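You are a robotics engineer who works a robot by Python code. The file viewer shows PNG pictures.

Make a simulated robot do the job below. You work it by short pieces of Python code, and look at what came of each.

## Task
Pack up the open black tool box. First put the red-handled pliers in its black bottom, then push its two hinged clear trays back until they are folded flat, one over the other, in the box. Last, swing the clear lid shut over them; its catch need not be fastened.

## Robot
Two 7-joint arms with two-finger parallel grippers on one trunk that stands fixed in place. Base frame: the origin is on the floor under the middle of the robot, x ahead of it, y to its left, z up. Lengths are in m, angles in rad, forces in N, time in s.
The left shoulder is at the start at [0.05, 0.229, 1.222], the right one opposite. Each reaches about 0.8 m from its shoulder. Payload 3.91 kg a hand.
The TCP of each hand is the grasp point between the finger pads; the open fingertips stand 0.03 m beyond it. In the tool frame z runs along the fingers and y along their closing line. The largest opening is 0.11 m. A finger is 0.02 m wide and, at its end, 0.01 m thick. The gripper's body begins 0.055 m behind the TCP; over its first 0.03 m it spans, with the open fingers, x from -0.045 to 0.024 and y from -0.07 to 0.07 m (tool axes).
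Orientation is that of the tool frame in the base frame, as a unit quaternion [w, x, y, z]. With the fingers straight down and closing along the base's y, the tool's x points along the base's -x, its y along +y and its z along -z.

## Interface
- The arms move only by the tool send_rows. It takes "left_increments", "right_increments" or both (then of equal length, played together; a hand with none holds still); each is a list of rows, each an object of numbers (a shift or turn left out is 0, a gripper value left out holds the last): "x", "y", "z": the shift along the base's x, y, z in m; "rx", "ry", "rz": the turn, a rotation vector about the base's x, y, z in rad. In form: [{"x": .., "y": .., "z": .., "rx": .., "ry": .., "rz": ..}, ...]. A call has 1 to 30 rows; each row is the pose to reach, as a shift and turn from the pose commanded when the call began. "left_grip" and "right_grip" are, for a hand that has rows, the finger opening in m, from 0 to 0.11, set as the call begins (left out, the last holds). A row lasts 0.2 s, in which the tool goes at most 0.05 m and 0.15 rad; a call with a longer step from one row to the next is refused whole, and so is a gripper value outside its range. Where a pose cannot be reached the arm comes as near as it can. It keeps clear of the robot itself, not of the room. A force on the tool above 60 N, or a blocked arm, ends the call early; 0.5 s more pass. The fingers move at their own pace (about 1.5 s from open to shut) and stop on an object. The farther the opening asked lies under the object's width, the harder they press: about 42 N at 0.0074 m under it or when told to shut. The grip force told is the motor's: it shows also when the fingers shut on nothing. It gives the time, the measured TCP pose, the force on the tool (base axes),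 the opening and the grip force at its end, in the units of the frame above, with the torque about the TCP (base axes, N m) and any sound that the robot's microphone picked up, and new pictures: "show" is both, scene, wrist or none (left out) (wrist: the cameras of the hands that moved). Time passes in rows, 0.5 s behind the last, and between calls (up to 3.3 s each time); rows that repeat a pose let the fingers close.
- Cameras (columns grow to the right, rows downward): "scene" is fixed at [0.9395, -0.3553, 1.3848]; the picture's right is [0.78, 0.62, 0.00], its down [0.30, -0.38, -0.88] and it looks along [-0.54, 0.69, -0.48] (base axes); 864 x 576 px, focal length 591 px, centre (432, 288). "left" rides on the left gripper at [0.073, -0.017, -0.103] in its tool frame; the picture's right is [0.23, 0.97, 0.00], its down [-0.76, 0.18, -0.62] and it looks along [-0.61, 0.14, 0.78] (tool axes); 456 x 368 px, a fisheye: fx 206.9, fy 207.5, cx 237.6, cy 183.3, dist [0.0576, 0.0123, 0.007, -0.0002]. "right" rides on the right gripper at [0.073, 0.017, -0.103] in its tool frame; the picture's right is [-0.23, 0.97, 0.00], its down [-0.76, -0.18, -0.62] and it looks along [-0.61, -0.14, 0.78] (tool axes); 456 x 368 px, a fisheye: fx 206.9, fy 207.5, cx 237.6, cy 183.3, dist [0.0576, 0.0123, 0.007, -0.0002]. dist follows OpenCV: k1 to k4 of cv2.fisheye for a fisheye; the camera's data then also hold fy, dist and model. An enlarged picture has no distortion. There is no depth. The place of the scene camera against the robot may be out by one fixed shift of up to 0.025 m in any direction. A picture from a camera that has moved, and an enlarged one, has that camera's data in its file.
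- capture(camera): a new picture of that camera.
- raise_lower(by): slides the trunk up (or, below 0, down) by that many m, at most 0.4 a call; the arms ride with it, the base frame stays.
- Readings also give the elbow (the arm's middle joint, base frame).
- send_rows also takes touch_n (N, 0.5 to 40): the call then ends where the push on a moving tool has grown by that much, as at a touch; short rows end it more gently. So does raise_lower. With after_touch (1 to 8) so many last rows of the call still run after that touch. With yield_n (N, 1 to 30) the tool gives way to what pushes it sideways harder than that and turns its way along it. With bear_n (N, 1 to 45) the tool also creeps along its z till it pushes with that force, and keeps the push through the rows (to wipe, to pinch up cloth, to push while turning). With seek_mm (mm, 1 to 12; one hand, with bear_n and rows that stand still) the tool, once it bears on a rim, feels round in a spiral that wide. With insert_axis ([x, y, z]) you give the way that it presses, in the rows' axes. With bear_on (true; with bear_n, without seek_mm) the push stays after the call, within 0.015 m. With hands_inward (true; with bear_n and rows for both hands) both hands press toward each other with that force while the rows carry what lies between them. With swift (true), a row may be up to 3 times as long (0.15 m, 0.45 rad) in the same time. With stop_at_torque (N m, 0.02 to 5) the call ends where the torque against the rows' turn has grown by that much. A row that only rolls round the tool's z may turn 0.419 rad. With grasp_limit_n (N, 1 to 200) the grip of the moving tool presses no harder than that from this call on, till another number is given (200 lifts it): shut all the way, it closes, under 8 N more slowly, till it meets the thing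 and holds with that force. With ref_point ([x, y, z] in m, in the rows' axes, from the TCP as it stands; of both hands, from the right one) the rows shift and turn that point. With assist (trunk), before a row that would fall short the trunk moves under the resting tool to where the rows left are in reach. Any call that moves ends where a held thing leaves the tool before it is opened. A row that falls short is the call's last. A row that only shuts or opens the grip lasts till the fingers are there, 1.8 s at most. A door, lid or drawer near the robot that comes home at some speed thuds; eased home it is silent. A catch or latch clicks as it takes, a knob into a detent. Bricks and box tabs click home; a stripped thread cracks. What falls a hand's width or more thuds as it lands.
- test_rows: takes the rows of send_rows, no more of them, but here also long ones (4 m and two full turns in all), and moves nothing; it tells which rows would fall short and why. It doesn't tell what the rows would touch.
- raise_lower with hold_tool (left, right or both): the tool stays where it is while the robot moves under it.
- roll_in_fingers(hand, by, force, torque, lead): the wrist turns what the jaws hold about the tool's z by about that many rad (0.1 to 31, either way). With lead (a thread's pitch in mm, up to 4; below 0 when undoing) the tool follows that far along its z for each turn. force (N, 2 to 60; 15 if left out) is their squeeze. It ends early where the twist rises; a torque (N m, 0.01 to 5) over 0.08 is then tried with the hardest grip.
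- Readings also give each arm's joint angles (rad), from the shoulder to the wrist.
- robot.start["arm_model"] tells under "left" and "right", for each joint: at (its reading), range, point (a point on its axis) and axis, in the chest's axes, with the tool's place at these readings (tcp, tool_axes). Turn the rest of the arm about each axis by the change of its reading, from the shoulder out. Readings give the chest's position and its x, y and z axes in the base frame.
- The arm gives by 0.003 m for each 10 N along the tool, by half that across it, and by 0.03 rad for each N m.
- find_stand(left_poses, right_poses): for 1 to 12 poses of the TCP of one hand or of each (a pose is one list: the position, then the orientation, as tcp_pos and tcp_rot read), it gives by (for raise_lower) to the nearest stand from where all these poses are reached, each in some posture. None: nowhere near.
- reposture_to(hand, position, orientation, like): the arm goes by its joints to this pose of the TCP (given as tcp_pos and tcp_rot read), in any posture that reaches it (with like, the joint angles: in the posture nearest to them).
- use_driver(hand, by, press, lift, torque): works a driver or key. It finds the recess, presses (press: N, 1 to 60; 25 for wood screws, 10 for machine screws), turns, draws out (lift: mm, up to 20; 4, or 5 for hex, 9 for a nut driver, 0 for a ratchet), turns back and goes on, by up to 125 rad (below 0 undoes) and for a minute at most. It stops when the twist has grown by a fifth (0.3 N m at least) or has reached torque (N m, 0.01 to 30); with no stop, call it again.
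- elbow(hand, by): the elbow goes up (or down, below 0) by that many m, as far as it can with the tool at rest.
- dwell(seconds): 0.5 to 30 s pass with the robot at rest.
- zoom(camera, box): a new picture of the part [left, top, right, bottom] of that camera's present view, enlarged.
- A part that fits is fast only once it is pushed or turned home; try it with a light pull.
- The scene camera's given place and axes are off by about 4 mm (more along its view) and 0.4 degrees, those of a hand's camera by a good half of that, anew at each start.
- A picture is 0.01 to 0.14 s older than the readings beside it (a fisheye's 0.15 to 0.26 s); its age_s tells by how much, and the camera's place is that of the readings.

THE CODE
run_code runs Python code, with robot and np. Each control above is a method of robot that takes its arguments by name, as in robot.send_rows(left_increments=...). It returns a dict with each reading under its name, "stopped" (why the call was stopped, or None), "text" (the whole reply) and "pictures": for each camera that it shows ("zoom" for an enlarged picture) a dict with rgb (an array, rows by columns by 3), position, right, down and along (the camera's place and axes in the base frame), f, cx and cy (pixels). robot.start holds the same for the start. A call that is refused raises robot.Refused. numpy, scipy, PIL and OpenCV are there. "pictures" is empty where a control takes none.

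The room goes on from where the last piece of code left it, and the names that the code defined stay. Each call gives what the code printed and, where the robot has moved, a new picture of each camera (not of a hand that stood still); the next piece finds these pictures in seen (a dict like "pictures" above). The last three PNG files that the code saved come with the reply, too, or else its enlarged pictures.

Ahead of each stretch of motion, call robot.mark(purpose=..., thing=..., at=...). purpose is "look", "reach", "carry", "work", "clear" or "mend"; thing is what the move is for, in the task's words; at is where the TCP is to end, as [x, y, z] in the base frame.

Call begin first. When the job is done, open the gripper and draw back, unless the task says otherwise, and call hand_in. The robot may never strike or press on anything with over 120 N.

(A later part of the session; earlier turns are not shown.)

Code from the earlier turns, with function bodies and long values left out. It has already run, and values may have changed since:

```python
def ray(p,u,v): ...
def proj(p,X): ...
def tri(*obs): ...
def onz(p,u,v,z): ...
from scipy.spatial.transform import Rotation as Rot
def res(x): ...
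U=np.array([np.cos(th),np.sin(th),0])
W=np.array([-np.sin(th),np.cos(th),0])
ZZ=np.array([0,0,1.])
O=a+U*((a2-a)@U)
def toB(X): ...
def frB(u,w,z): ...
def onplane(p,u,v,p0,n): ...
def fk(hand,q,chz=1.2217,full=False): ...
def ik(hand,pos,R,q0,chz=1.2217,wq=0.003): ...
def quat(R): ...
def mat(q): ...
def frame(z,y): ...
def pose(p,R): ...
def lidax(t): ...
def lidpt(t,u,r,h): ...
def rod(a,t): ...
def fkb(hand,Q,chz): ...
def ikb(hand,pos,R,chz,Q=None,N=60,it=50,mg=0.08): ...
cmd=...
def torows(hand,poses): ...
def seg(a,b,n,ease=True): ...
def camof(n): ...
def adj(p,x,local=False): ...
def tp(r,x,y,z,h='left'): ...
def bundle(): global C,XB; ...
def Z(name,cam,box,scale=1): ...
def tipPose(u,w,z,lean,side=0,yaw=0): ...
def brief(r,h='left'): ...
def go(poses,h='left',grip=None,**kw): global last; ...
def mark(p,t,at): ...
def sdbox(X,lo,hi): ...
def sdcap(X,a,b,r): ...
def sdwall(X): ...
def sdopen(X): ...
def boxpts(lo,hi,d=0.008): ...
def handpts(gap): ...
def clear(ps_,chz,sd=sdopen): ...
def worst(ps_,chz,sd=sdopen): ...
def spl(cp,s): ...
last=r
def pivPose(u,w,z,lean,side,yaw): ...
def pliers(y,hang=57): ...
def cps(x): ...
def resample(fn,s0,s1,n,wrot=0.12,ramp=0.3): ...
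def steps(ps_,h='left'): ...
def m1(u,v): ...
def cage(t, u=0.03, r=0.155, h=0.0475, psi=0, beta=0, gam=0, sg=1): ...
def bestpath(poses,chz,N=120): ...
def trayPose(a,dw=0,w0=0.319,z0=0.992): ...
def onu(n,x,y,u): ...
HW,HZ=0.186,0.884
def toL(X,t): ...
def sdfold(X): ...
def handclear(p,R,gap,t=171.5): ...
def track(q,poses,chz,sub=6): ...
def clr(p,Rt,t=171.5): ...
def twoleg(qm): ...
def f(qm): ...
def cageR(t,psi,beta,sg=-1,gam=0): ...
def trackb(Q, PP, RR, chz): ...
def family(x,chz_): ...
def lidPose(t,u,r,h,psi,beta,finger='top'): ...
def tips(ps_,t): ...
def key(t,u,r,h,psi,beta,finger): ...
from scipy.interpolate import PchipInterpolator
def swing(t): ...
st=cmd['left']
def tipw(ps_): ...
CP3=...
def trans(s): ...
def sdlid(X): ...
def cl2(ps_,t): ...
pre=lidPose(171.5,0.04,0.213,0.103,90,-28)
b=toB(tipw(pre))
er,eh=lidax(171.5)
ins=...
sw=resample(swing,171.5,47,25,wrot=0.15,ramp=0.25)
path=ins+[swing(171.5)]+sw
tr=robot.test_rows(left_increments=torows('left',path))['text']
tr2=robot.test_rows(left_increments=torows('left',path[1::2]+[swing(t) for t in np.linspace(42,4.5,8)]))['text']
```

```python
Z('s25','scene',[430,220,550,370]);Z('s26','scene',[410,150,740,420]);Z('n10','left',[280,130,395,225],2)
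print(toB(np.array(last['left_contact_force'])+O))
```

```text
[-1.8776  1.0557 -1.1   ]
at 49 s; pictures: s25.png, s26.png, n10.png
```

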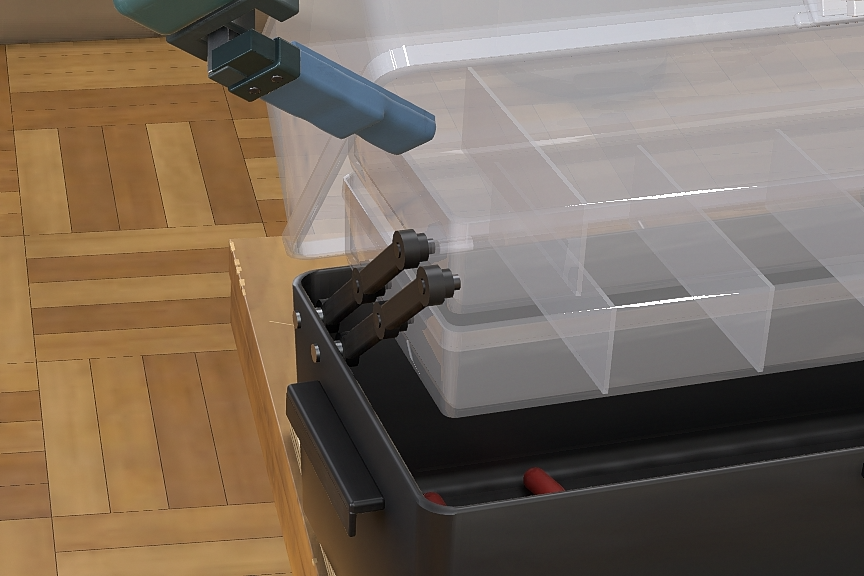

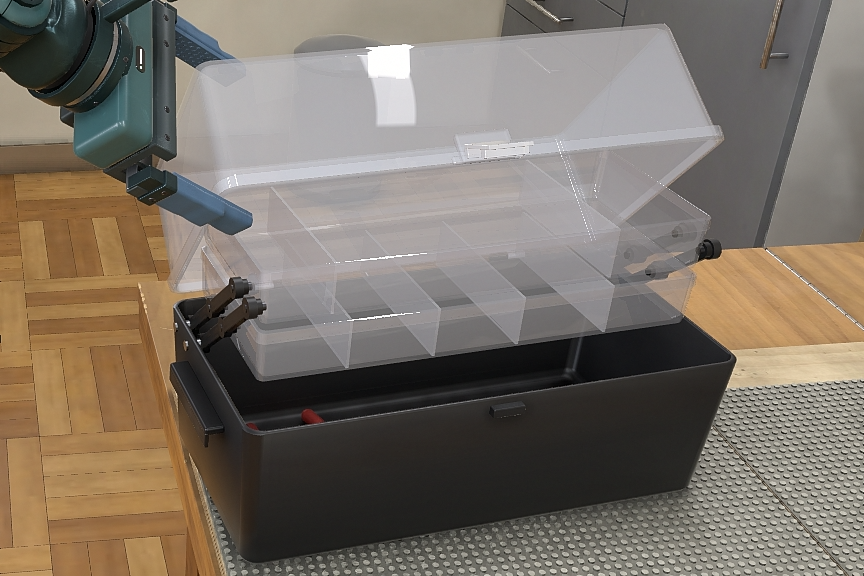

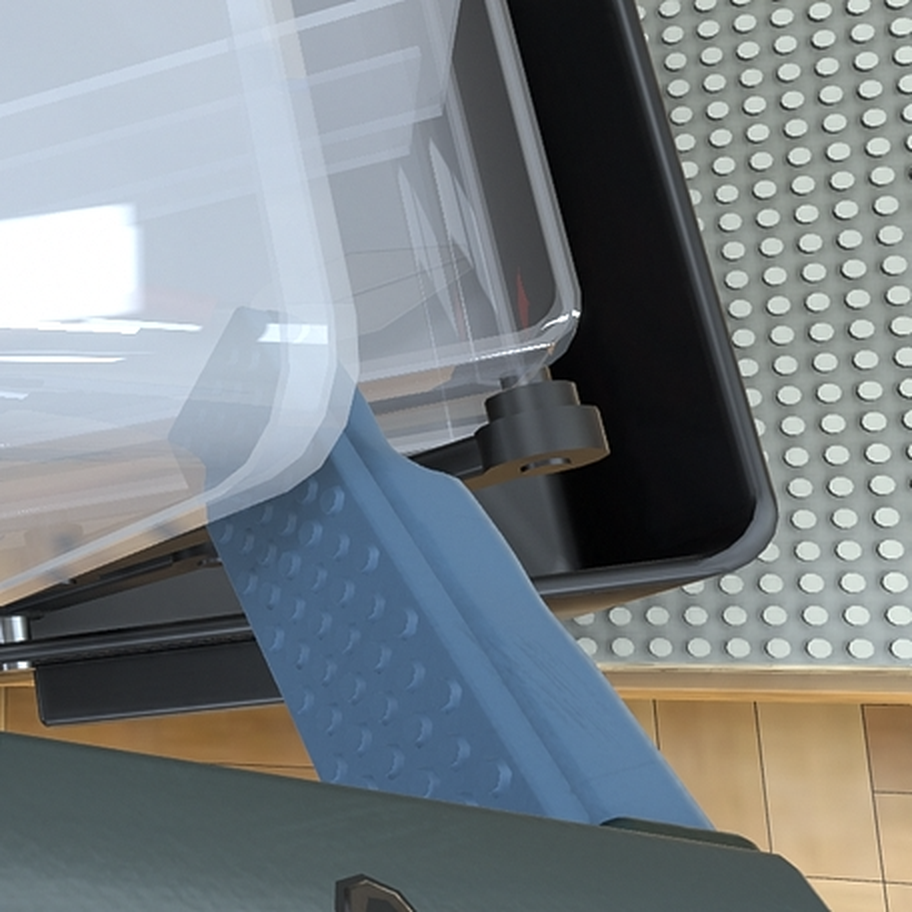

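```python
old=[onz('s22',280,420,0.8712),onz('s22',259,378,0.8716),onz('s22',402,337,0.9521),onz('s22',375,291,0.9528),onz('s21',731,358,0.884),onz('s21',498,404,0.873),onz('s21',706,248,0.952),onz('s21',250,423,0.884),onz('s21',250,550,0.766),onz('s21',680,488,0.766)]
new=[onz('s25',315,353,0.8712),onz('s25',297,319,0.8716),onz('s25',422,287,0.9521),onz('s25',399,249,0.9528),onz('s26',736,360,0.884),onz('s26',508,410,0.873),onz('s26',710,250,0.952),onz('s26',261,434,0.884),onz('s26',260,561,0.766),onz('s26',684,490,0.766)]
for a,b in zip(old,new): print(toB(a),(toB(b)-toB(a)).round(4))
A=np.array(old)[:,:2];B=np.array(new)[:,:2];a0=A.mean(0);b0=B.mean(0)
ang=np.arctan2(((A-a0)[:,0]*(B-b0)[:,1]-(A-a0)[:,1]*(B-b0)[:,0]).sum(),((A-a0)*(B-b0)).sum());Rz=rod(ZZ,ang)
Oo,Uo,Wo=O.copy(),U.copy(),W.copy()
O=Rz@(Oo-np.r_[a0,0])+np.r_[b0,0];U=Rz@Uo;W=Rz@Wo;BM=np.stack([U,W,ZZ],1)
print('turn',np.degrees(ang),'shift',O-Oo)
now=(np.array(last['left_tcp_pos']),mat(last['left_tcp_rot']))
for k,o in dict(TF=[('s25',422,287),('n10',272.5,232)],boxFL=[('s25',432,511),('n10',384,273)],trayFL=[('s25',452,219),('n10',284,171)],lidRim=[('s25',392,72),('n10',178,195)]).items():
    X,e=tri(*o);print(k,toB(X),toL(X,47).round(4),e)
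for t in (46,47,48):
    er,eh=lidax(t);print(t,tips(now,t),cl2(now,t))
    print('  rim',[toL(onplane('n9',x/2,y/2,lidpt(t,0,0.185,0),er),t).round(4) for x,y in ((548,100),(590,330),(610,460))])
    print('  top',[toL(onplane('n9',x/2,y/2,lidpt(t,0,0.176,0),er),t).round(4) for x,y in ((164,60),(160,300),(157,460))])
print('rim on finger, tool frame',[((onplane('n10',x/2,y/2,now[0]+now[1][:,1]*0.055,now[1][:,1])-now[0])@now[1]).round(4) for x,y in ((246,306),(168,438),(356,390),(346,428),(320,468),(280,494),(210,522))])
print('cmd vs meas',(cmd['left'][0]-now[0]).round(4),np.degrees(Rot.from_matrix(cmd['left'][1]@now[1].T).as_rotvec()).round(2))
```

```text
[-0.0005  0.1357  0.8712] [-0.0017 -0.0136  0.    ]
[-0.0005  0.1637  0.8716] [-0.0022 -0.0139  0.    ]
[0.0105 0.0455 0.9521] [ 0.0012 -0.0134  0.    ]
[0.0106 0.0734 0.9528] [ 0.0009 -0.0132  0.    ]
[0.3723 0.0003 0.884 ] [ 0.0019 -0.0031  0.    ]
[ 0.189  -0.0027  0.873 ] [ 0.0033 -0.0082  0.    ]
[0.3648 0.0443 0.952 ] [ 0.0009 -0.0034  0.    ]
[ 0.008  -0.0017  0.884 ] [ 0.0033 -0.0135  0.    ]
[0.0171 0.0065 0.766 ] [ 0.0033 -0.0127  0.    ]
[0.3617 0.0026 0.766 ] [ 0.0015 -0.0028  0.    ]
turn 1.6575761354118848 shift [ 0.01227117 -0.00649962  0.        ]
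TF [0.0089 0.0417 0.9543] [ 0.0089  0.1498 -0.0576] [0.0, 0.0]
boxFL [0.0021 0.0007 0.884 ] [ 0.0021  0.1263 -0.1355] [0.0002, 0.0002]
trayFL [0.0181 0.0408 0.9817] [ 0.0181  0.1705 -0.0396] [0.0004, 0.0004]
lidRim [0.0033 0.0677 1.0297] [0.0033 0.1873 0.0128] [0.0006, 0.0006]
46 [array([0.0412, 0.1403, 0.1132]), array([0.0179, 0.1568, 0.007 ])] (13, 0)
  rim [array([0.132 , 0.185 , 0.0052]), array([0.0512, 0.185 , 0.0092]), array([0.0147, 0.185 , 0.0121])]
  top [array([0.1149, 0.176 , 0.1129]), array([0.0477, 0.176 , 0.113 ]), array([0.0122, 0.176 , 0.1131])]
47 [array([0.0412, 0.1423, 0.1107]), array([0.0179, 0.1569, 0.0042])] (13, 0)
  rim [array([0.1321, 0.185 , 0.0019]), array([0.0513, 0.185 , 0.0058]), array([0.0148, 0.185 , 0.0087])]
  top [array([0.1179, 0.176 , 0.1099]), array([0.0492, 0.176 , 0.11  ]), array([0.013 , 0.176 , 0.1101])]
48 [array([0.0412, 0.1442, 0.1082]), array([0.0179, 0.1569, 0.0015])] (13, 0)
  rim [array([ 0.1321,  0.185 , -0.0014]), array([0.0514, 0.185 , 0.0025]), array([0.0148, 0.185 , 0.0054])]
  top [array([0.1207, 0.176 , 0.1069]), array([0.0508, 0.176 , 0.107 ]), array([0.0139, 0.176 , 0.1072])]
rim on finger, tool frame [array([0.0109, 0.055 , 0.0265]), array([-0.0088,  0.055 ,  0.0279]), array([0.0162, 0.055 , 0.0016]), array([ 0.0131,  0.055 , -0.0002]), array([ 0.0082,  0.055 , -0.0001]), array([0.0023, 0.055 , 0.0031]), array([-0.0083,  0.055 ,  0.0112])]
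cmd vs meas [-0.0001  0.0011 -0.0007] [ 0.46 -0.11 -0.15]
at 49 s; pictures: none, as the robot has not moved
```

```python
def planeof(n,a,b):
    o,d1=ray(n,*a);_,d2=ray(n,*b);nn=np.cross(d1,d2);nn/=np.linalg.norm(nn);return nn,nn@o
def edge(A,B):
    n1,c1=planeof(*A);n2,c2=planeof(*B)
    return [np.linalg.solve(np.array([n1,n2,U]),[c1,c2,O@U+u]) for u in (0.02,0.13)]
rim=edge(('s26',(245,185),(712,135)),('n9',(274,50),(305,230)))
top=edge(('s26',(215,61),(660,25)),('n9',(82,30),(78.5,230)))
for nm,E in (('rim',rim),('top',top)):
    for X in E: b=toB(X);print(nm,b,'r',np.hypot(b[1]-HW,b[2]-HZ).round(4),'ang',np.degrees(np.arctan2(b[2]-HZ,HW-b[1])).round(1),toL(X,50).round(4))
print('far rim corner',onu('s26',723,138,0.372),onu('s26',668,25,0.364))
print(tips(now,50))
Z('s27','scene',[420,140,520,270]);Z('n11','left',[120,95,215,200],2)
```

```text
rim [0.02   0.0664 1.0321] r 0.1904 ang 51.1 [0.02   0.1903 0.0035]
rim [0.13   0.0621 1.0343] r 0.1948 ang 50.5 [0.13   0.1948 0.0017]
top [0.02   0.1459 1.0884] r 0.2083 ang 78.9 [0.02   0.1824 0.1007]
top [0.13   0.1456 1.0883] r 0.2083 ang 78.8 [0.13   0.1825 0.1004]
far rim corner [0.372  0.0675 1.0287] [0.364  0.141  1.0891]
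[array([0.0412, 0.1479, 0.1031]), array([ 0.0179,  0.1569, -0.004 ])]
at 49 s; pictures: s27.png, n11.png
```

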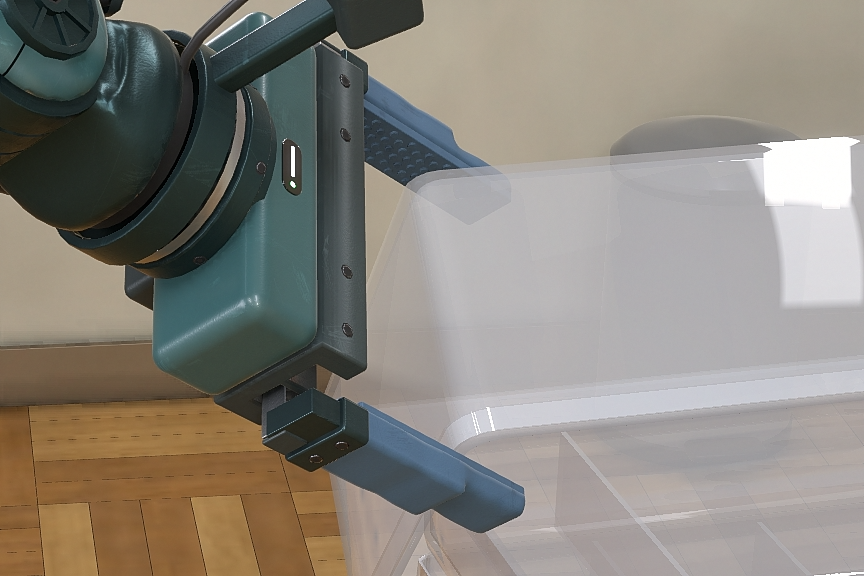

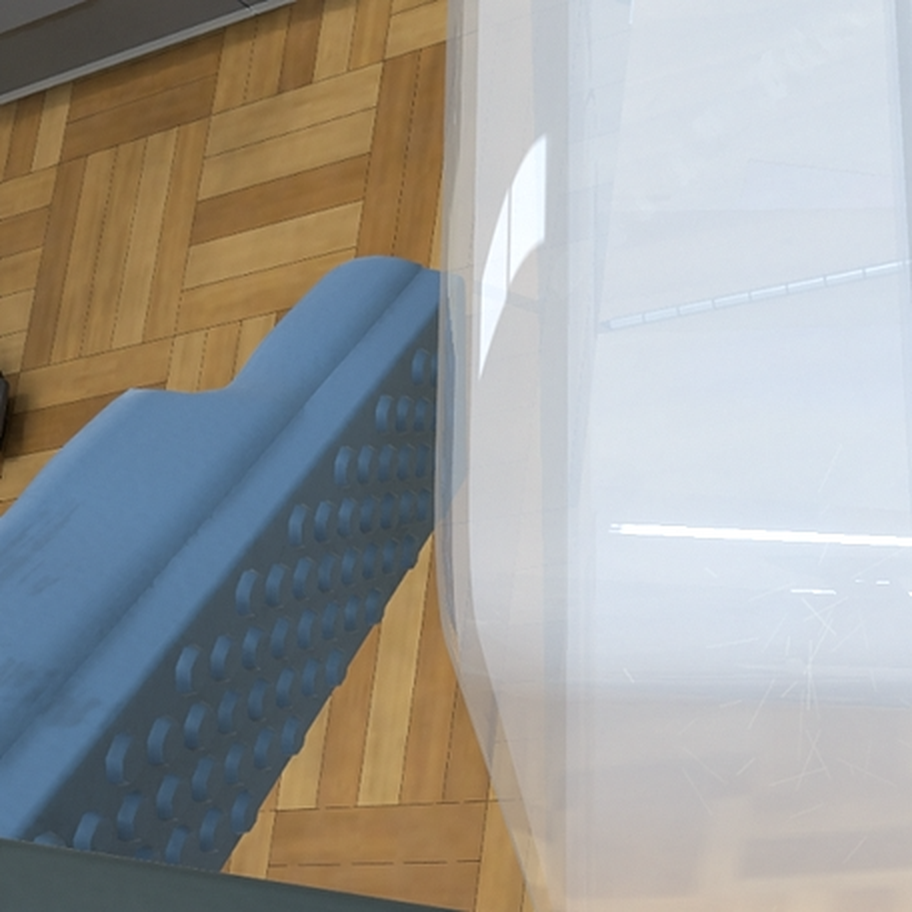

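```python
r=robot.dwell(seconds=1.0);brief(r);last=r
er,eh=lidax(50.5);F=np.array(r['left_contact_force']);Tq=np.array(r['left_wrist_torque']);print('lid frame',F@U,F@er,F@eh,'tool',F@now[1],Tq@now[1])
```

```text
t 49.6 stopped None | tip [0.0296 0.1259 1.0326] F [-0.8, -0.4, -2.5] T [0.06, 0.01, 0.02] gap 0.1101 gf 0.0
   q [1.97, 0.604, -2.175, 1.897, -2.033, 1.826, 1.618] elbow [0.298, 0.3892, 1.2864] chest [0.0001, -0.0004, 1.1901]
lid frame -0.802252197986874 -2.1806072026592456 -1.2850461620252598 tool [-2.16693114  1.26248766  0.87208621] [0.06077433 0.01270825 0.01565188]
at 50 s; pictures: scene
```

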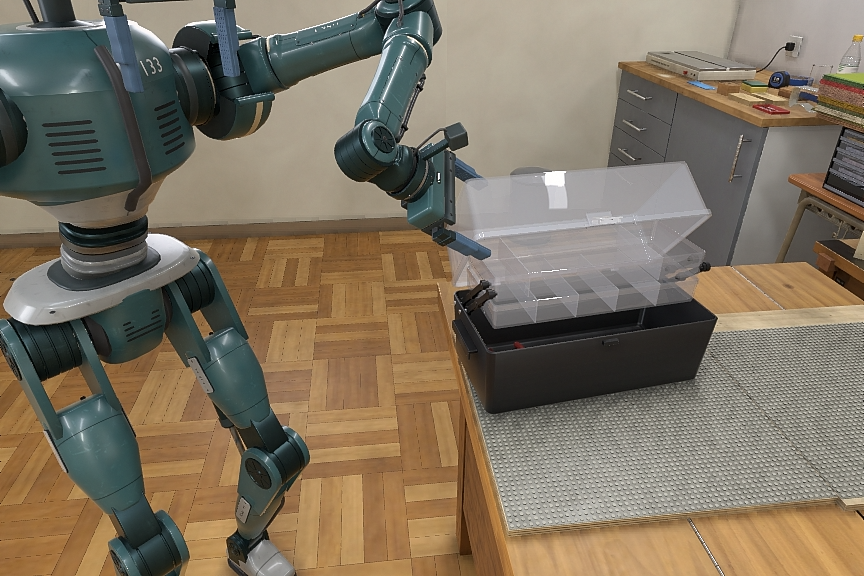

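```python
HW,HZ=0.1855,0.887;T0=50.7
def relpose(ps_,t):
    er,eh=lidax(t);B=np.stack([U,er,eh],1);return toL(ps_[0]+ps_[1]@np.array([0,0.055,0.03]),t),B.T@ps_[1]
x0,Rr=relpose(cmd['left'],T0);z_=Rr[:,2];psi0=np.degrees(np.arctan2(-z_[1],z_[0]));be0=np.degrees(-np.arcsin(z_[2]))
gam0=-np.degrees(Rot.from_matrix(cmd['left'][1]@cageR(T0,psi0,be0).T).as_rotvec()@cmd['left'][1][:,2]);print(x0,psi0,be0,gam0)
K2=np.array([[T0,*x0,psi0,be0,gam0],[48.5,x0[0],x0[1],-0.002,psi0-2,3.5,0],[40,0.0105,0.1725,-0.0015,23,6,0],[34,0.0088,0.174,-0.0013,19,8,0],[20,0.0085,0.1735,-0.0017,13,10,0],[4.5,0.0085,0.166,-0.002,6,12,0]])
def low(t):
    k=PchipInterpolator(K2[::-1,0],K2[::-1,1:])(t);R=cageR(t,k[3],k[4],gam=k[5]);return (lidpt(t,*k[:3])-R@np.array([0,0.055,0.03]),R)
print(np.abs(low(T0)[0]-cmd['left'][0]).max())
full=[low(t) for t in (50,48.5,46,43,40,37,34,30,25,20,15,10,4.5)]
print(track(np.array(last['left_joint angles']),full,1.19).round(2))
print([cl2(k,0)[0] for k in full])
tr=robot.test_rows(left_increments=torows('left',full))['text'];print(tr)
path=resample(low,T0,40,9,wrot=0.2,ramp=0.25);print(steps(path))
if tr.startswith('every'):
    mark('work','clear lid',low(4.5)[0])
    r=go(path)
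    Z('s28','scene',[410,150,740,420]);Z('s29','scene',[430,220,550,370]);Z('n12','left',[280,130,395,225],2)
```

```text
[ 0.01900797  0.15302227 -0.00718478] 35.027061479809234 12.085164211222503 -3.836636218409919
1.1102230246251565e-16
[[ 1.95  0.55 -2.19  1.87 -2.02  1.89  1.66  0.    0.31  0.38  1.28]
 [ 1.92  0.48 -2.2   1.81 -2.    1.97  1.71  0.    0.32  0.36  1.28]
 [ 1.91  0.44 -2.22  1.8  -2.03  1.97  1.68  0.    0.33  0.35  1.28]
 [ 1.91  0.39 -2.24  1.78 -2.06  1.97  1.64  0.    0.33  0.33  1.28]
 [ 1.91  0.35 -2.26  1.76 -2.09  1.96  1.59  0.    0.34  0.32  1.28]
 [ 1.9   0.32 -2.28  1.74 -2.11  1.95  1.55  0.    0.34  0.31  1.27]
 [ 1.88  0.29 -2.3   1.72 -2.13  1.93  1.5   0.    0.34  0.3   1.27]
 [ 1.86  0.26 -2.33  1.68 -2.14  1.91  1.44  0.    0.35  0.29  1.26]
 [ 1.83  0.21 -2.35  1.62 -2.15  1.89  1.36  0.    0.35  0.28  1.26]
 [ 1.8   0.17 -2.38  1.57 -2.16  1.86  1.28  0.    0.35  0.27  1.25]
 [ 1.77  0.14 -2.41  1.53 -2.18  1.83  1.21  0.    0.36  0.26  1.24]
 [ 1.74  0.11 -2.44  1.49 -2.19  1.81  1.13  0.    0.36  0.25  1.23]
 [ 1.72  0.09 -2.47  1.47 -2.2   1.77  1.05  0.    0.36  0.24  1.22]]
[11, 9, 8, 12, 12, 10, 10, 9, 7, 13, 17, 17, 4]
every row is in reach
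(np.float64(0.009), 0.064)
t 51.7 stopped None | tip [0.013  0.0873 1.0382] F [0.1, 0.7, 0.1] T [0.03, 0.03, 0.0] gap 0.1101 gf 0.1
   q [1.901, 0.34, -2.255, 1.749, -2.089, 1.967, 1.587] elbow [0.3358, 0.322, 1.2769] chest [0.0002, -0.0004, 1.1901]
   >> left joints allow a turn about the tool's z of: [4.712, -1.396]
at 52 s; pictures: scene, left, s28.png, s29.png, n12.png
```

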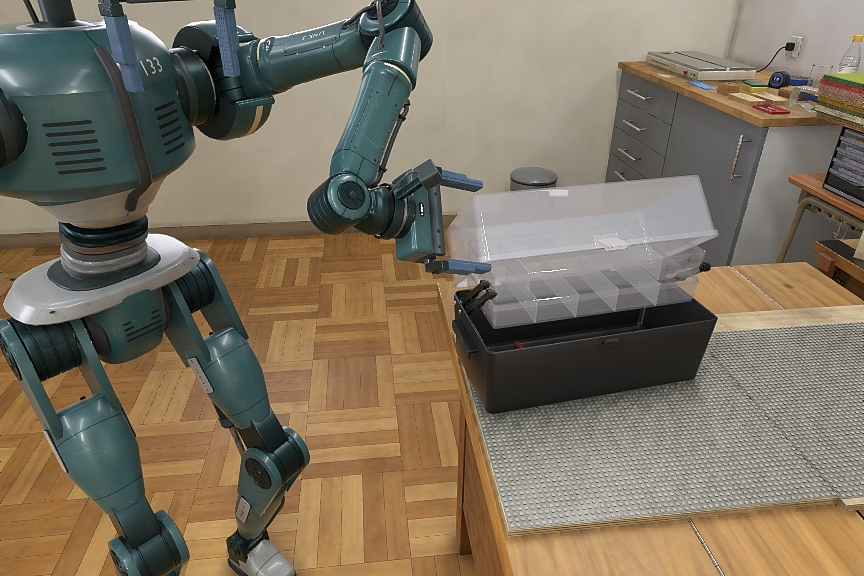

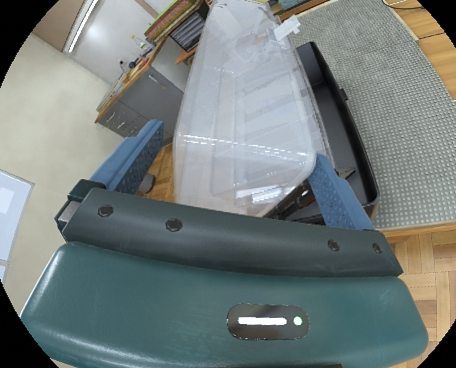

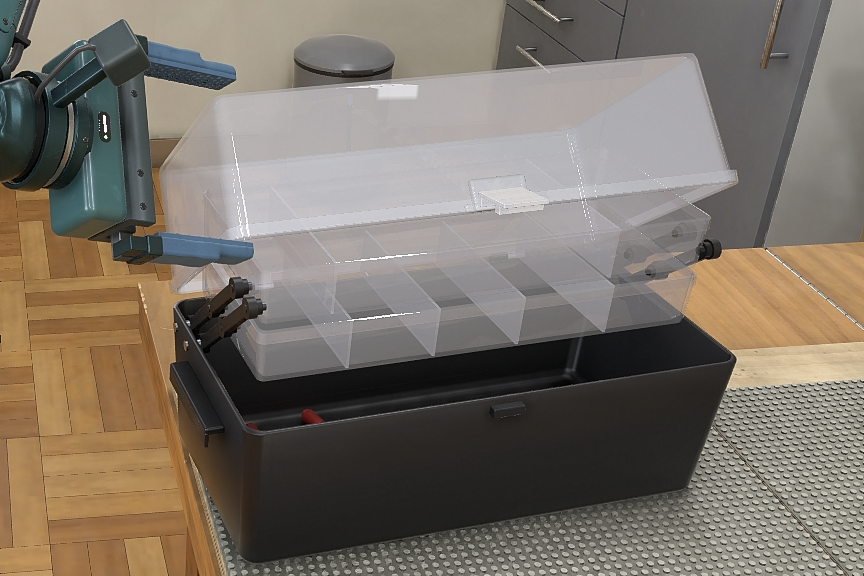

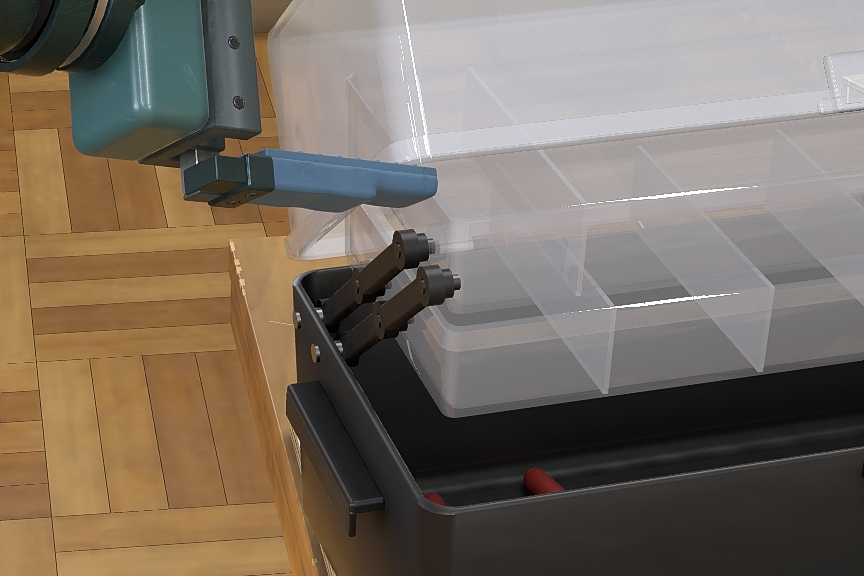

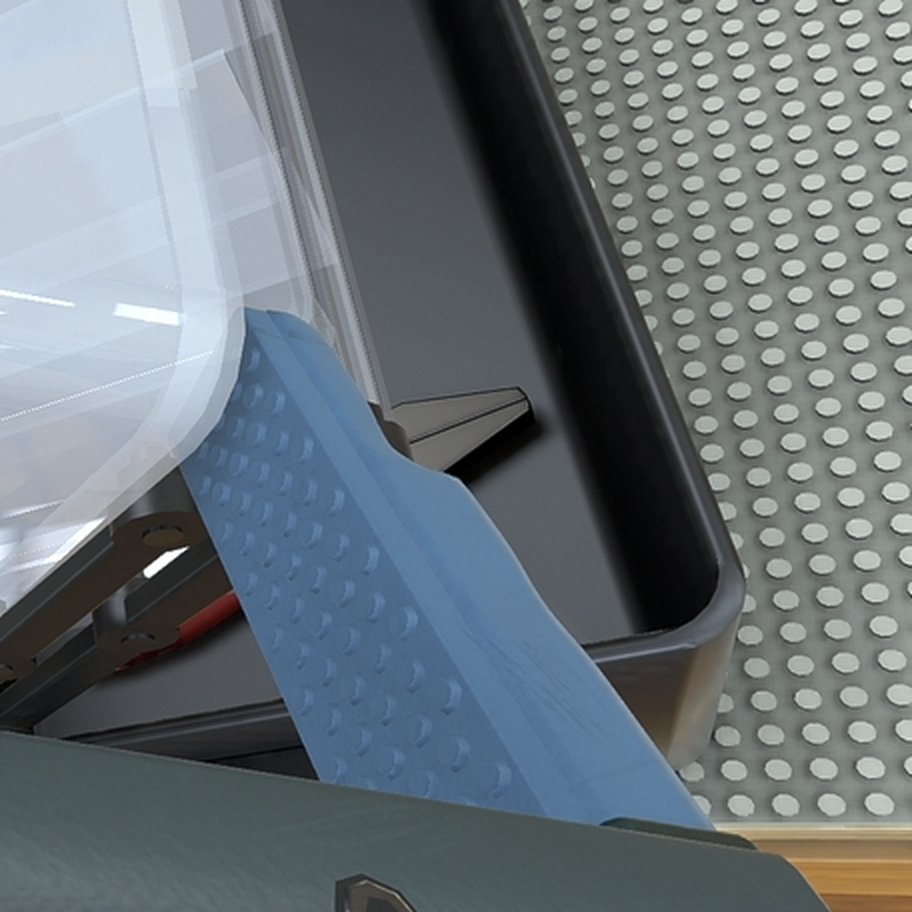

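```python
now=(np.array(last['left_tcp_pos']),mat(last['left_tcp_rot']))
print(tips(now,40))
for x,y in ((246,306),(168,438),(243,340),(235,378),(217,422),(197,447),(172,465),(100,520)):
    X=onplane('n12',x/2,y/2,now[0]+now[1][:,1]*0.055,now[1][:,1]);print(((X-now[0])@now[1]).round(4),toL(X,40).round(4))
for k,o in dict(TF=[('s29',422,287),('n12',82,267.5)],TB=[('s29',399,249)],boxFL=[('s29',432,511),('n12',367,313)],MF=[('s29',378,321),('n12',65,321)]).items():
    if len(o)>1: X,e=tri(*o);print(k,toB(X),e)
print('box outer side',[toB(onz('n12',x/2,y/2,0.884)) for x,y in ((610,660),(690,648),(742,580),(640,270))])
```

```text
[array([0.0181, 0.1702, 0.1074]), array([ 0.0078,  0.1747, -0.002 ])]
[0.0097 0.055  0.0286] [ 0.0104  0.1841 -0.0018]
[-0.0102  0.055   0.0301] [ 0.0039  0.1652 -0.002 ]
[0.0069 0.055  0.0257] [ 0.0066  0.1827 -0.0015]
[0.0033 0.055  0.0233] [ 0.003   0.1803 -0.0013]
[-0.0021  0.055   0.0221] [-0.0002  0.1759 -0.0012]
[-0.0066  0.055   0.0233] [-0.0009  0.1713 -0.0013]
[-0.0115  0.055   0.0263] [-0.0001  0.1655 -0.0016]
[-0.0284  0.055   0.0358] [ 0.002   0.1463 -0.0026]
TF [0.0209 0.0763 0.9326] [0.0013, 0.0013]
boxFL [0.0022 0.0029 0.882 ] [0.001, 0.001]
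MF [0.0107 0.092  0.9105] [0.0001, 0.0001]
box outer side [array([-0.0013,  0.0209,  0.884 ]), array([-0.0017,  0.0099,  0.884 ]), array([ 0.0077, -0.    ,  0.884 ]), array([ 0.0689, -0.0037,  0.884 ])]
at 52 s; pictures: none, as the robot has not moved
```

```python
K2=np.array([[40,0.0105,0.1725,-0.0015,23,6,0],[34,0.0105,0.1718,-0.0013,19,8,0],[20,0.0102,0.171,-0.0017,12,12,0],[5,0.010,0.164,-0.002,4,16,0]])
path=resample(low,40,5.5,12,wrot=0.2,ramp=0.2)
tr=robot.test_rows(left_increments=torows('left',path))['text'];print(steps(path),tr)
if tr.startswith('every'):
    mark('work','clear lid',path[-1][0])
    r=go(path,touch_n=4)
    Z('s30','scene',[410,150,740,420]);Z('s31','scene',[440,290,540,380]);Z('n13','left',[280,130,395,225],2)
```

```text
(np.float64(0.011), 0.069) every row is in reach
t 56.4 stopped None | tip [0.0238 0.0268 0.9532] F [-0.2, -0.5, -1.8] T [-0.05, 0.05, -0.01] gap 0.1101 gf 0.1
   q [1.749, 0.148, -2.443, 1.529, -2.225, 1.721, 1.052] elbow [0.358, 0.2598, 1.2298] chest [0.0001, -0.0005, 1.1901]
   >> left joints allow a turn about the tool's z of: [4.014, -2.269]
at 56 s; pictures: scene, left, s30.png, s31.png, n13.png
```

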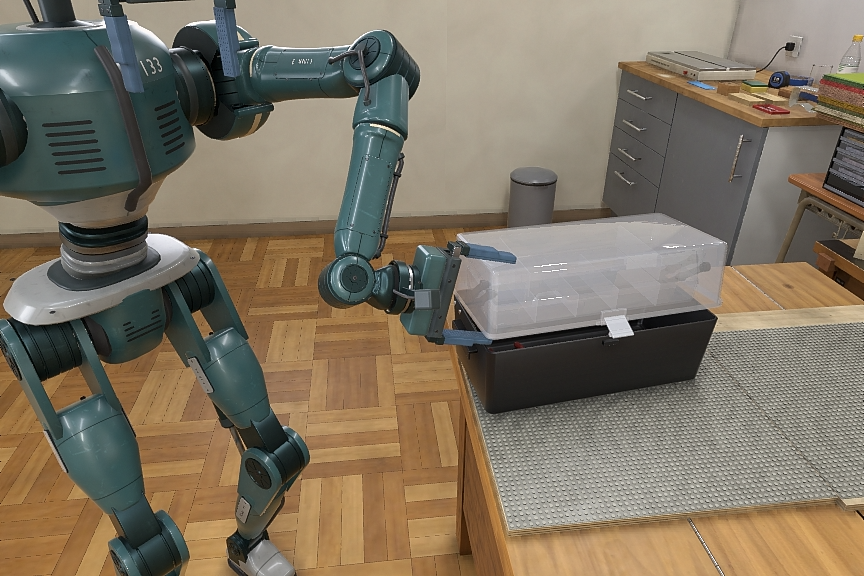

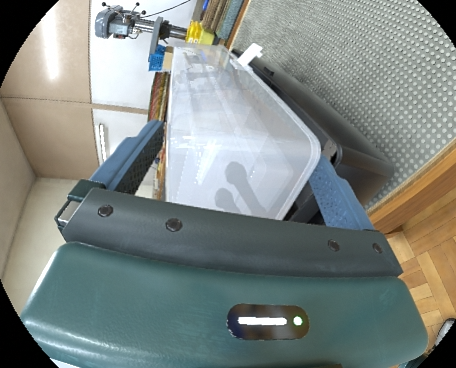

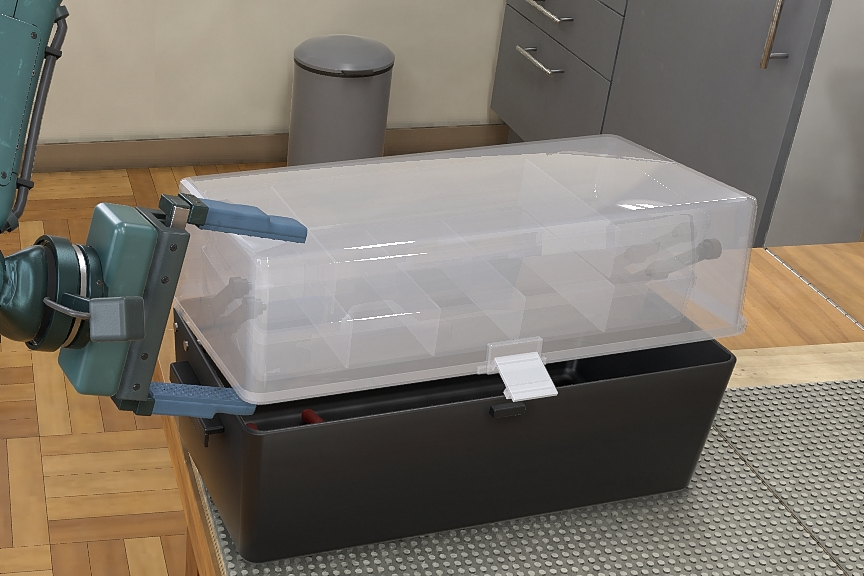

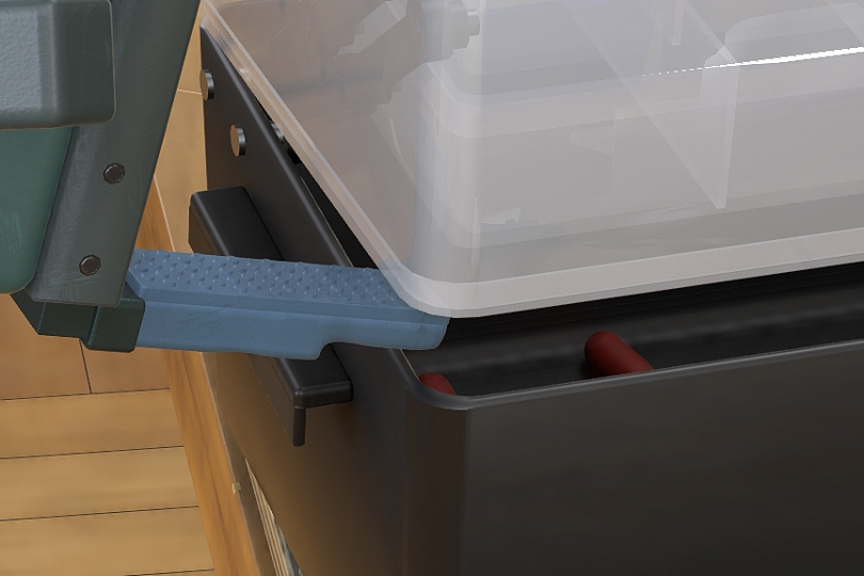

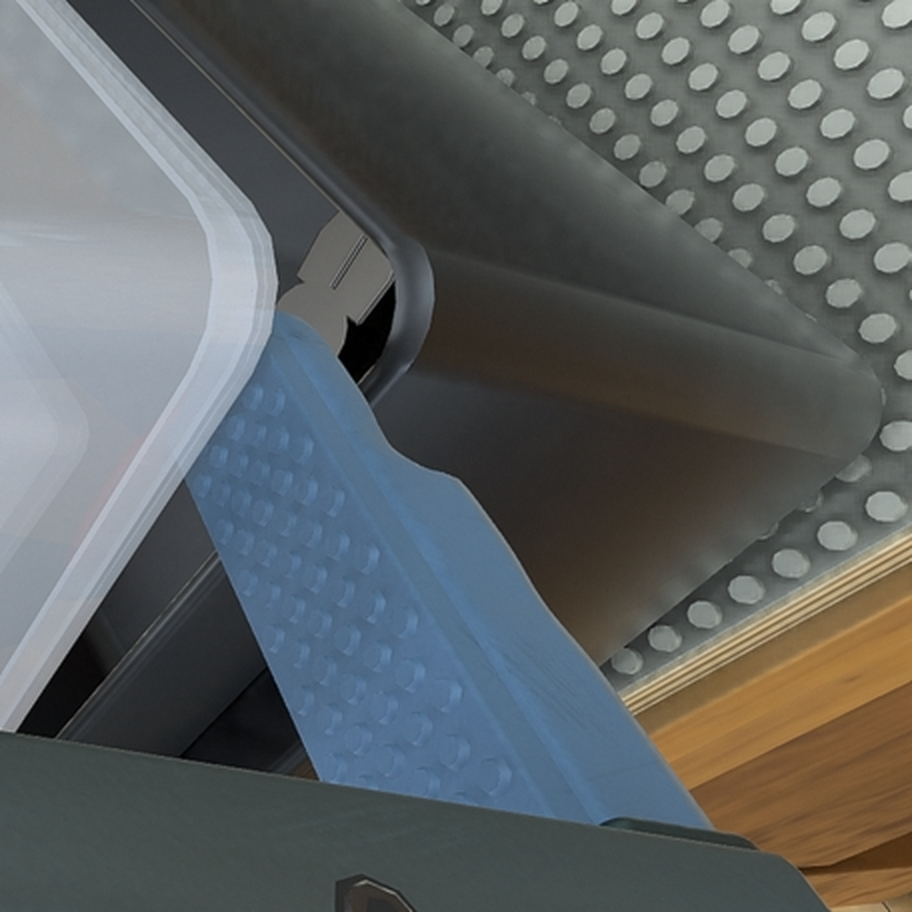

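```python
now=(np.array(last['left_tcp_pos']),mat(last['left_tcp_rot']));print(toB(now[0]+now[1]@np.array([0,0.055,0.03])))
p0,R0=cmd['left']
path=[(p0-U*a/1000-ZZ*b/1000,R0) for a,b in ((1.5,2),(3.5,4),(5.3,5.5),(6.5,7.5),(7.4,10),(8.4,12.5),(10,14),(13,14))]
mark('work','clear lid',path[-1][0])
r=go(path,touch_n=6)
Z('s32','scene',[410,150,740,420]);Z('s33','scene',[440,290,540,380]);Z('n14','left',[280,130,395,225],2)
```

```text
[0.0088 0.0203 0.9007]
t 58.1 stopped stopped in row 6 (left hand): the force on the tool changed by as much as was asked; the commanded pose now lies on the row's line, as far along as the tool got | tip [0.02   0.0269 0.9497] F [0.3, 0.8, 1.2] T [0.03, -0.05, 0.0] gap 0.1101 gf 0.1
   q [1.735, 0.138, -2.443, 1.527, -2.229, 1.733, 1.063] elbow [0.3575, 0.2584, 1.228] chest [0.0001, -0.0004, 1.19]
   >> left joints allow a turn about the tool's z of: [4.014, -2.269]
   >> stopped in row 6 (left hand): the force on the tool changed by as much as was asked; the commanded pose now lies on the row's line, as far along as the tool got
at 58 s; pictures: scene, left, s32.png, s33.png, n14.png
```

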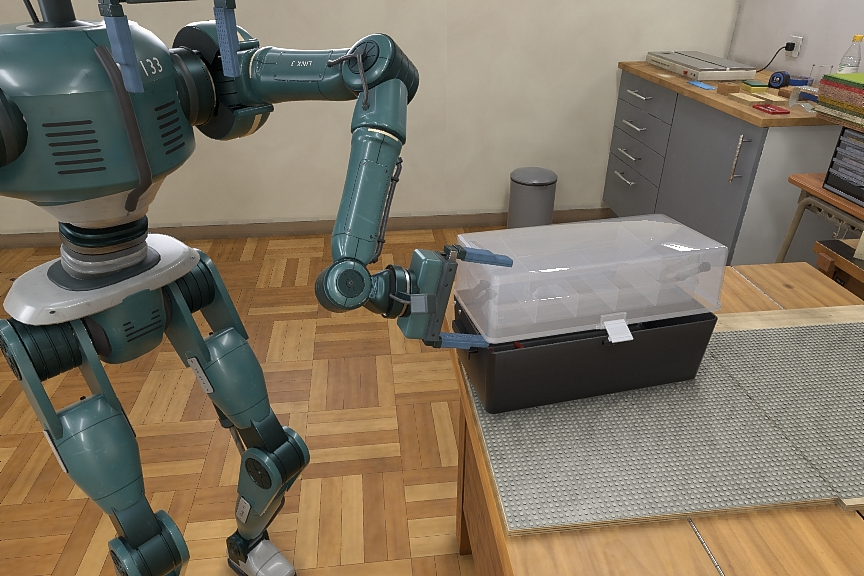

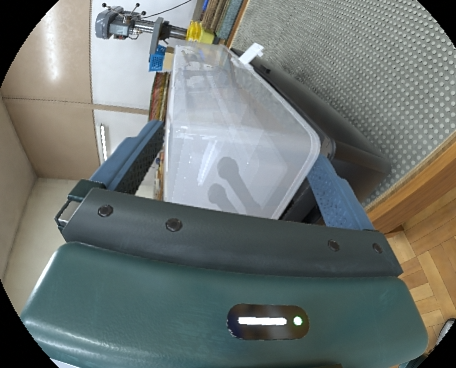

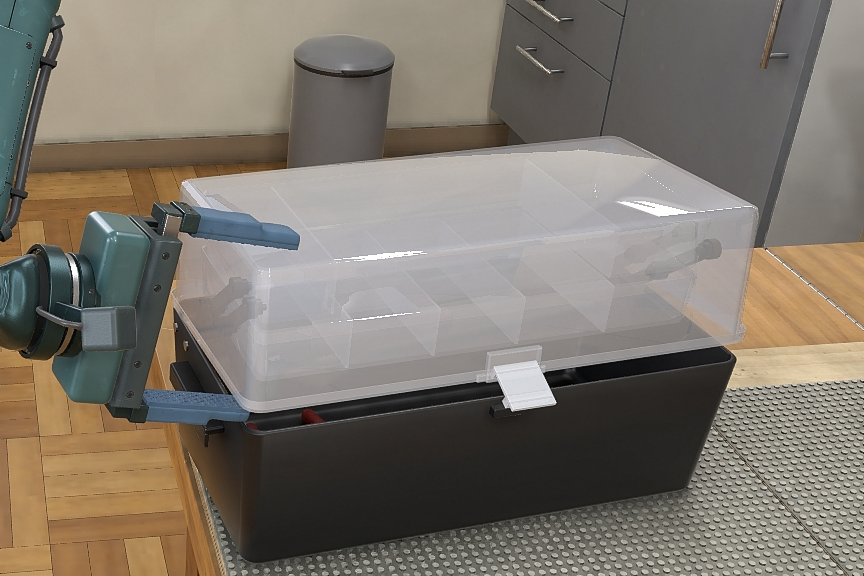

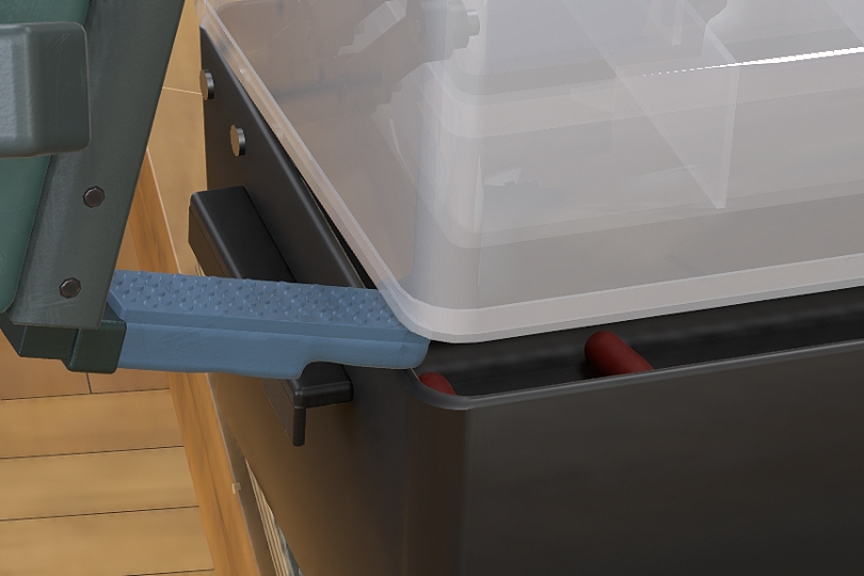

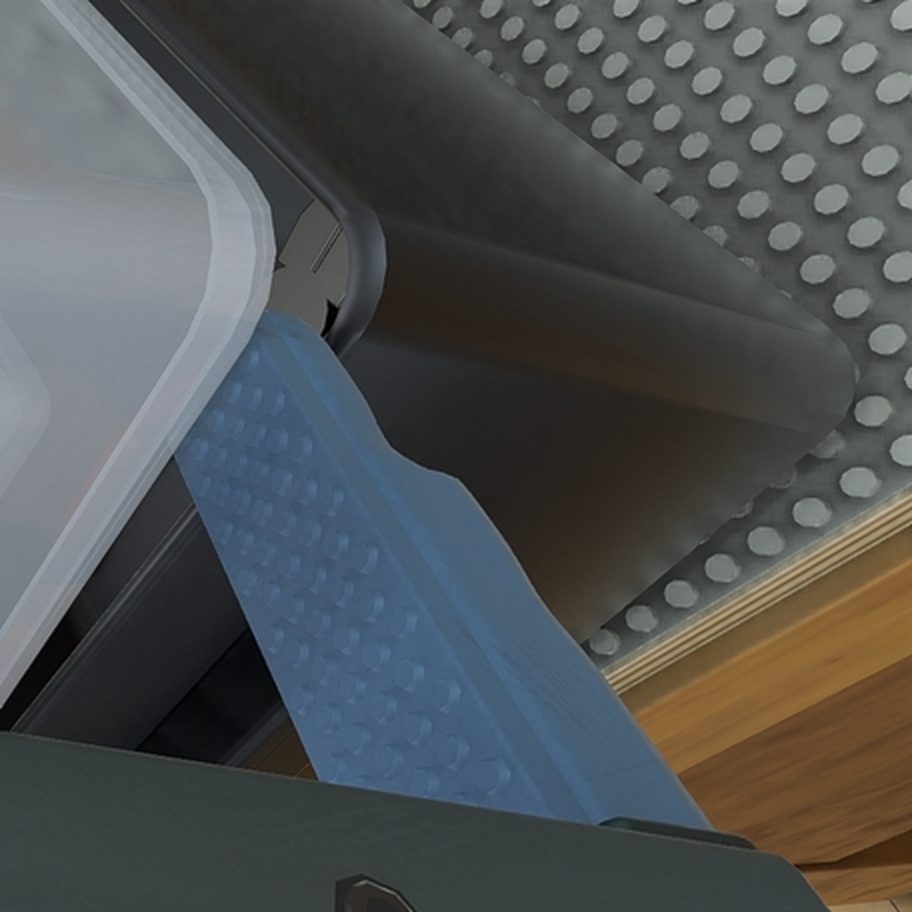

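```python
p0,R0=cmd['left']
path=[(p0-U*a/1000-ZZ*b/1000,R0) for a,b in ((2,-0.3),(3.7,0),(4.7,1.5),(5.6,3.5),(6.6,5.5),(8,7),(11,7.5),(15,7))]
mark('work','clear lid',path[-1][0])
r=go(path)
Z('s34','scene',[410,150,740,420]);Z('s35','scene',[440,290,540,380]);Z('n15','left',[225,30,395,225],2)
```

```text
t 60.1 stopped None | tip [0.0015 0.029  0.9426] F [-0.5, -0.9, -0.3] T [0.01, 0.01, -0.01] gap 0.1101 gf 0.1
   q [1.717, 0.115, -2.428, 1.541, -2.213, 1.763, 1.087] elbow [0.3578, 0.2539, 1.2215] chest [0.0, -0.0004, 1.1901]
   >> left joints allow a turn about the tool's z of: [4.014, -2.094]
at 60 s; pictures: scene, left, s34.png, s35.png, n15.png
```

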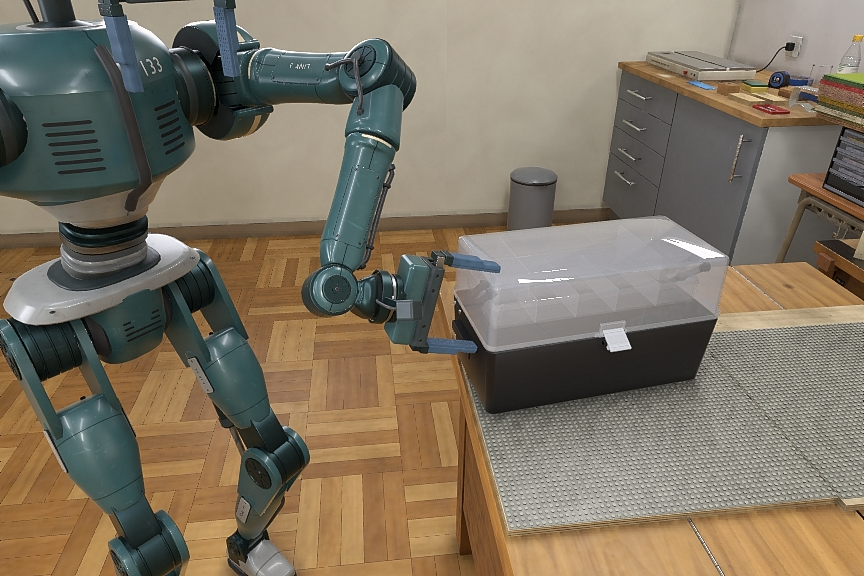

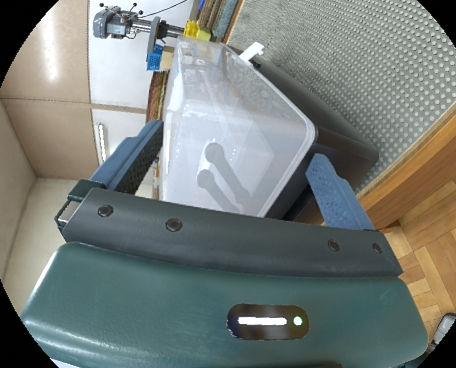

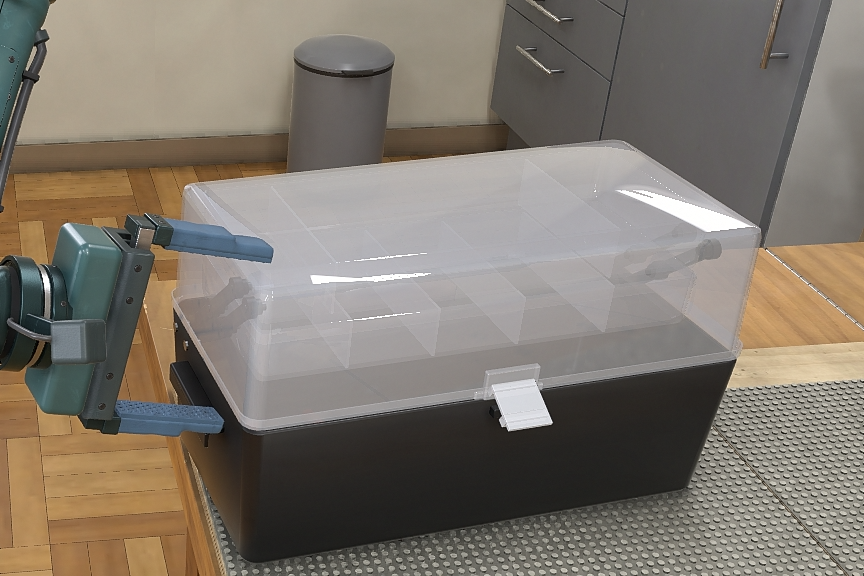

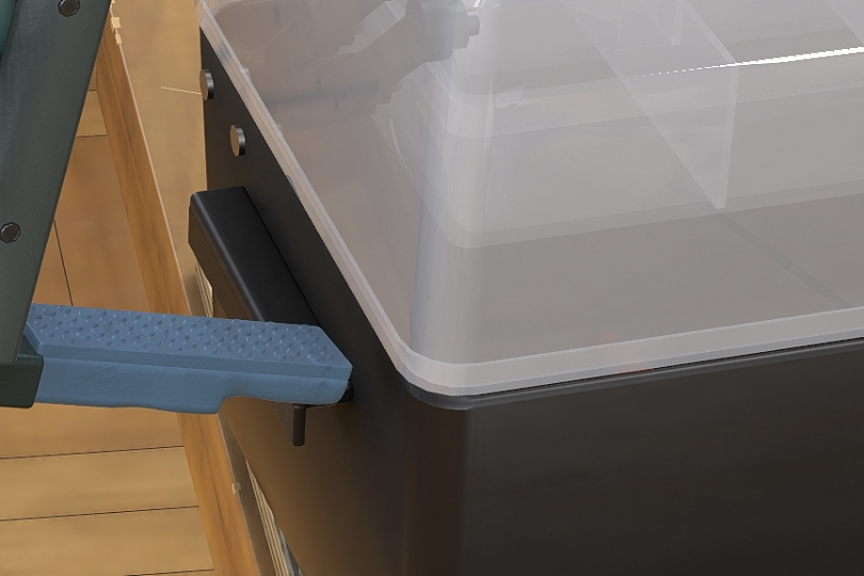

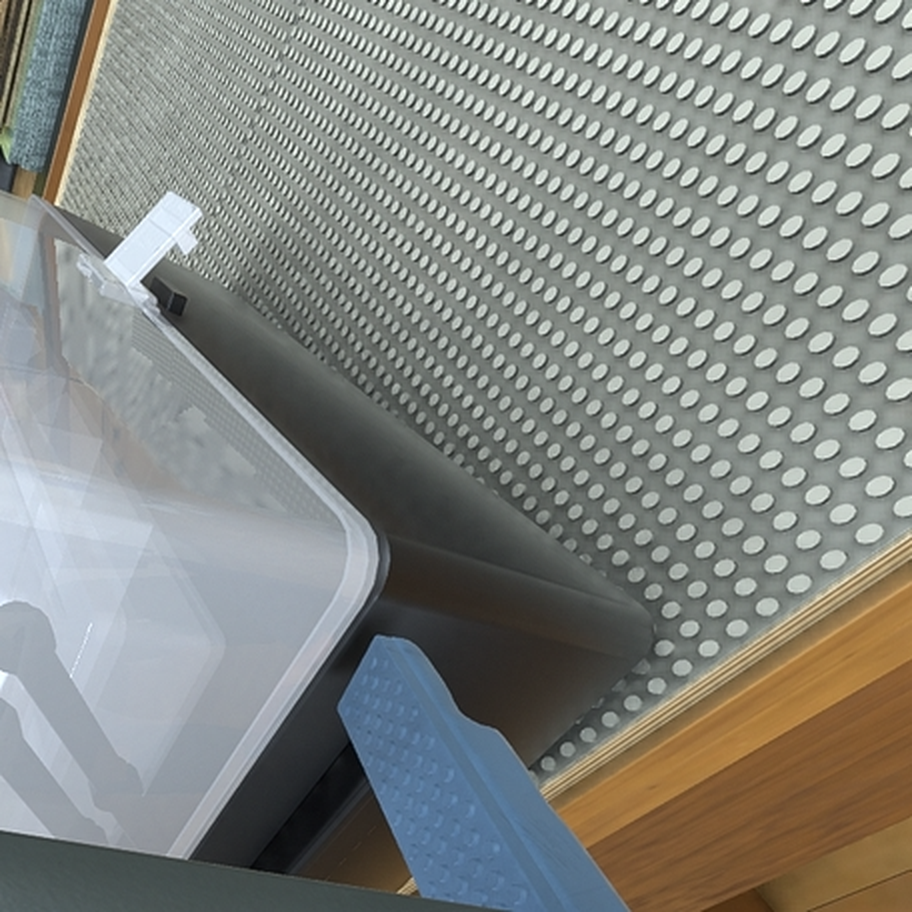

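```python
a=robot.capture(camera='right')['pictures']['right']
uv=proj(a,np.array([frB(0,0,0.885),frB(0,0.185,0.885)]));print(uv)
Z('r7','right',[335,100,380,145],2);Z('s36','scene',[435,275,505,360]);Z('n16','left',[250,105,330,220],2)
```

```text
[[327.0040839  162.62222058]
 [365.55625009 110.5540986 ]]
at 60 s; pictures: r7.png, s36.png, n16.png
```

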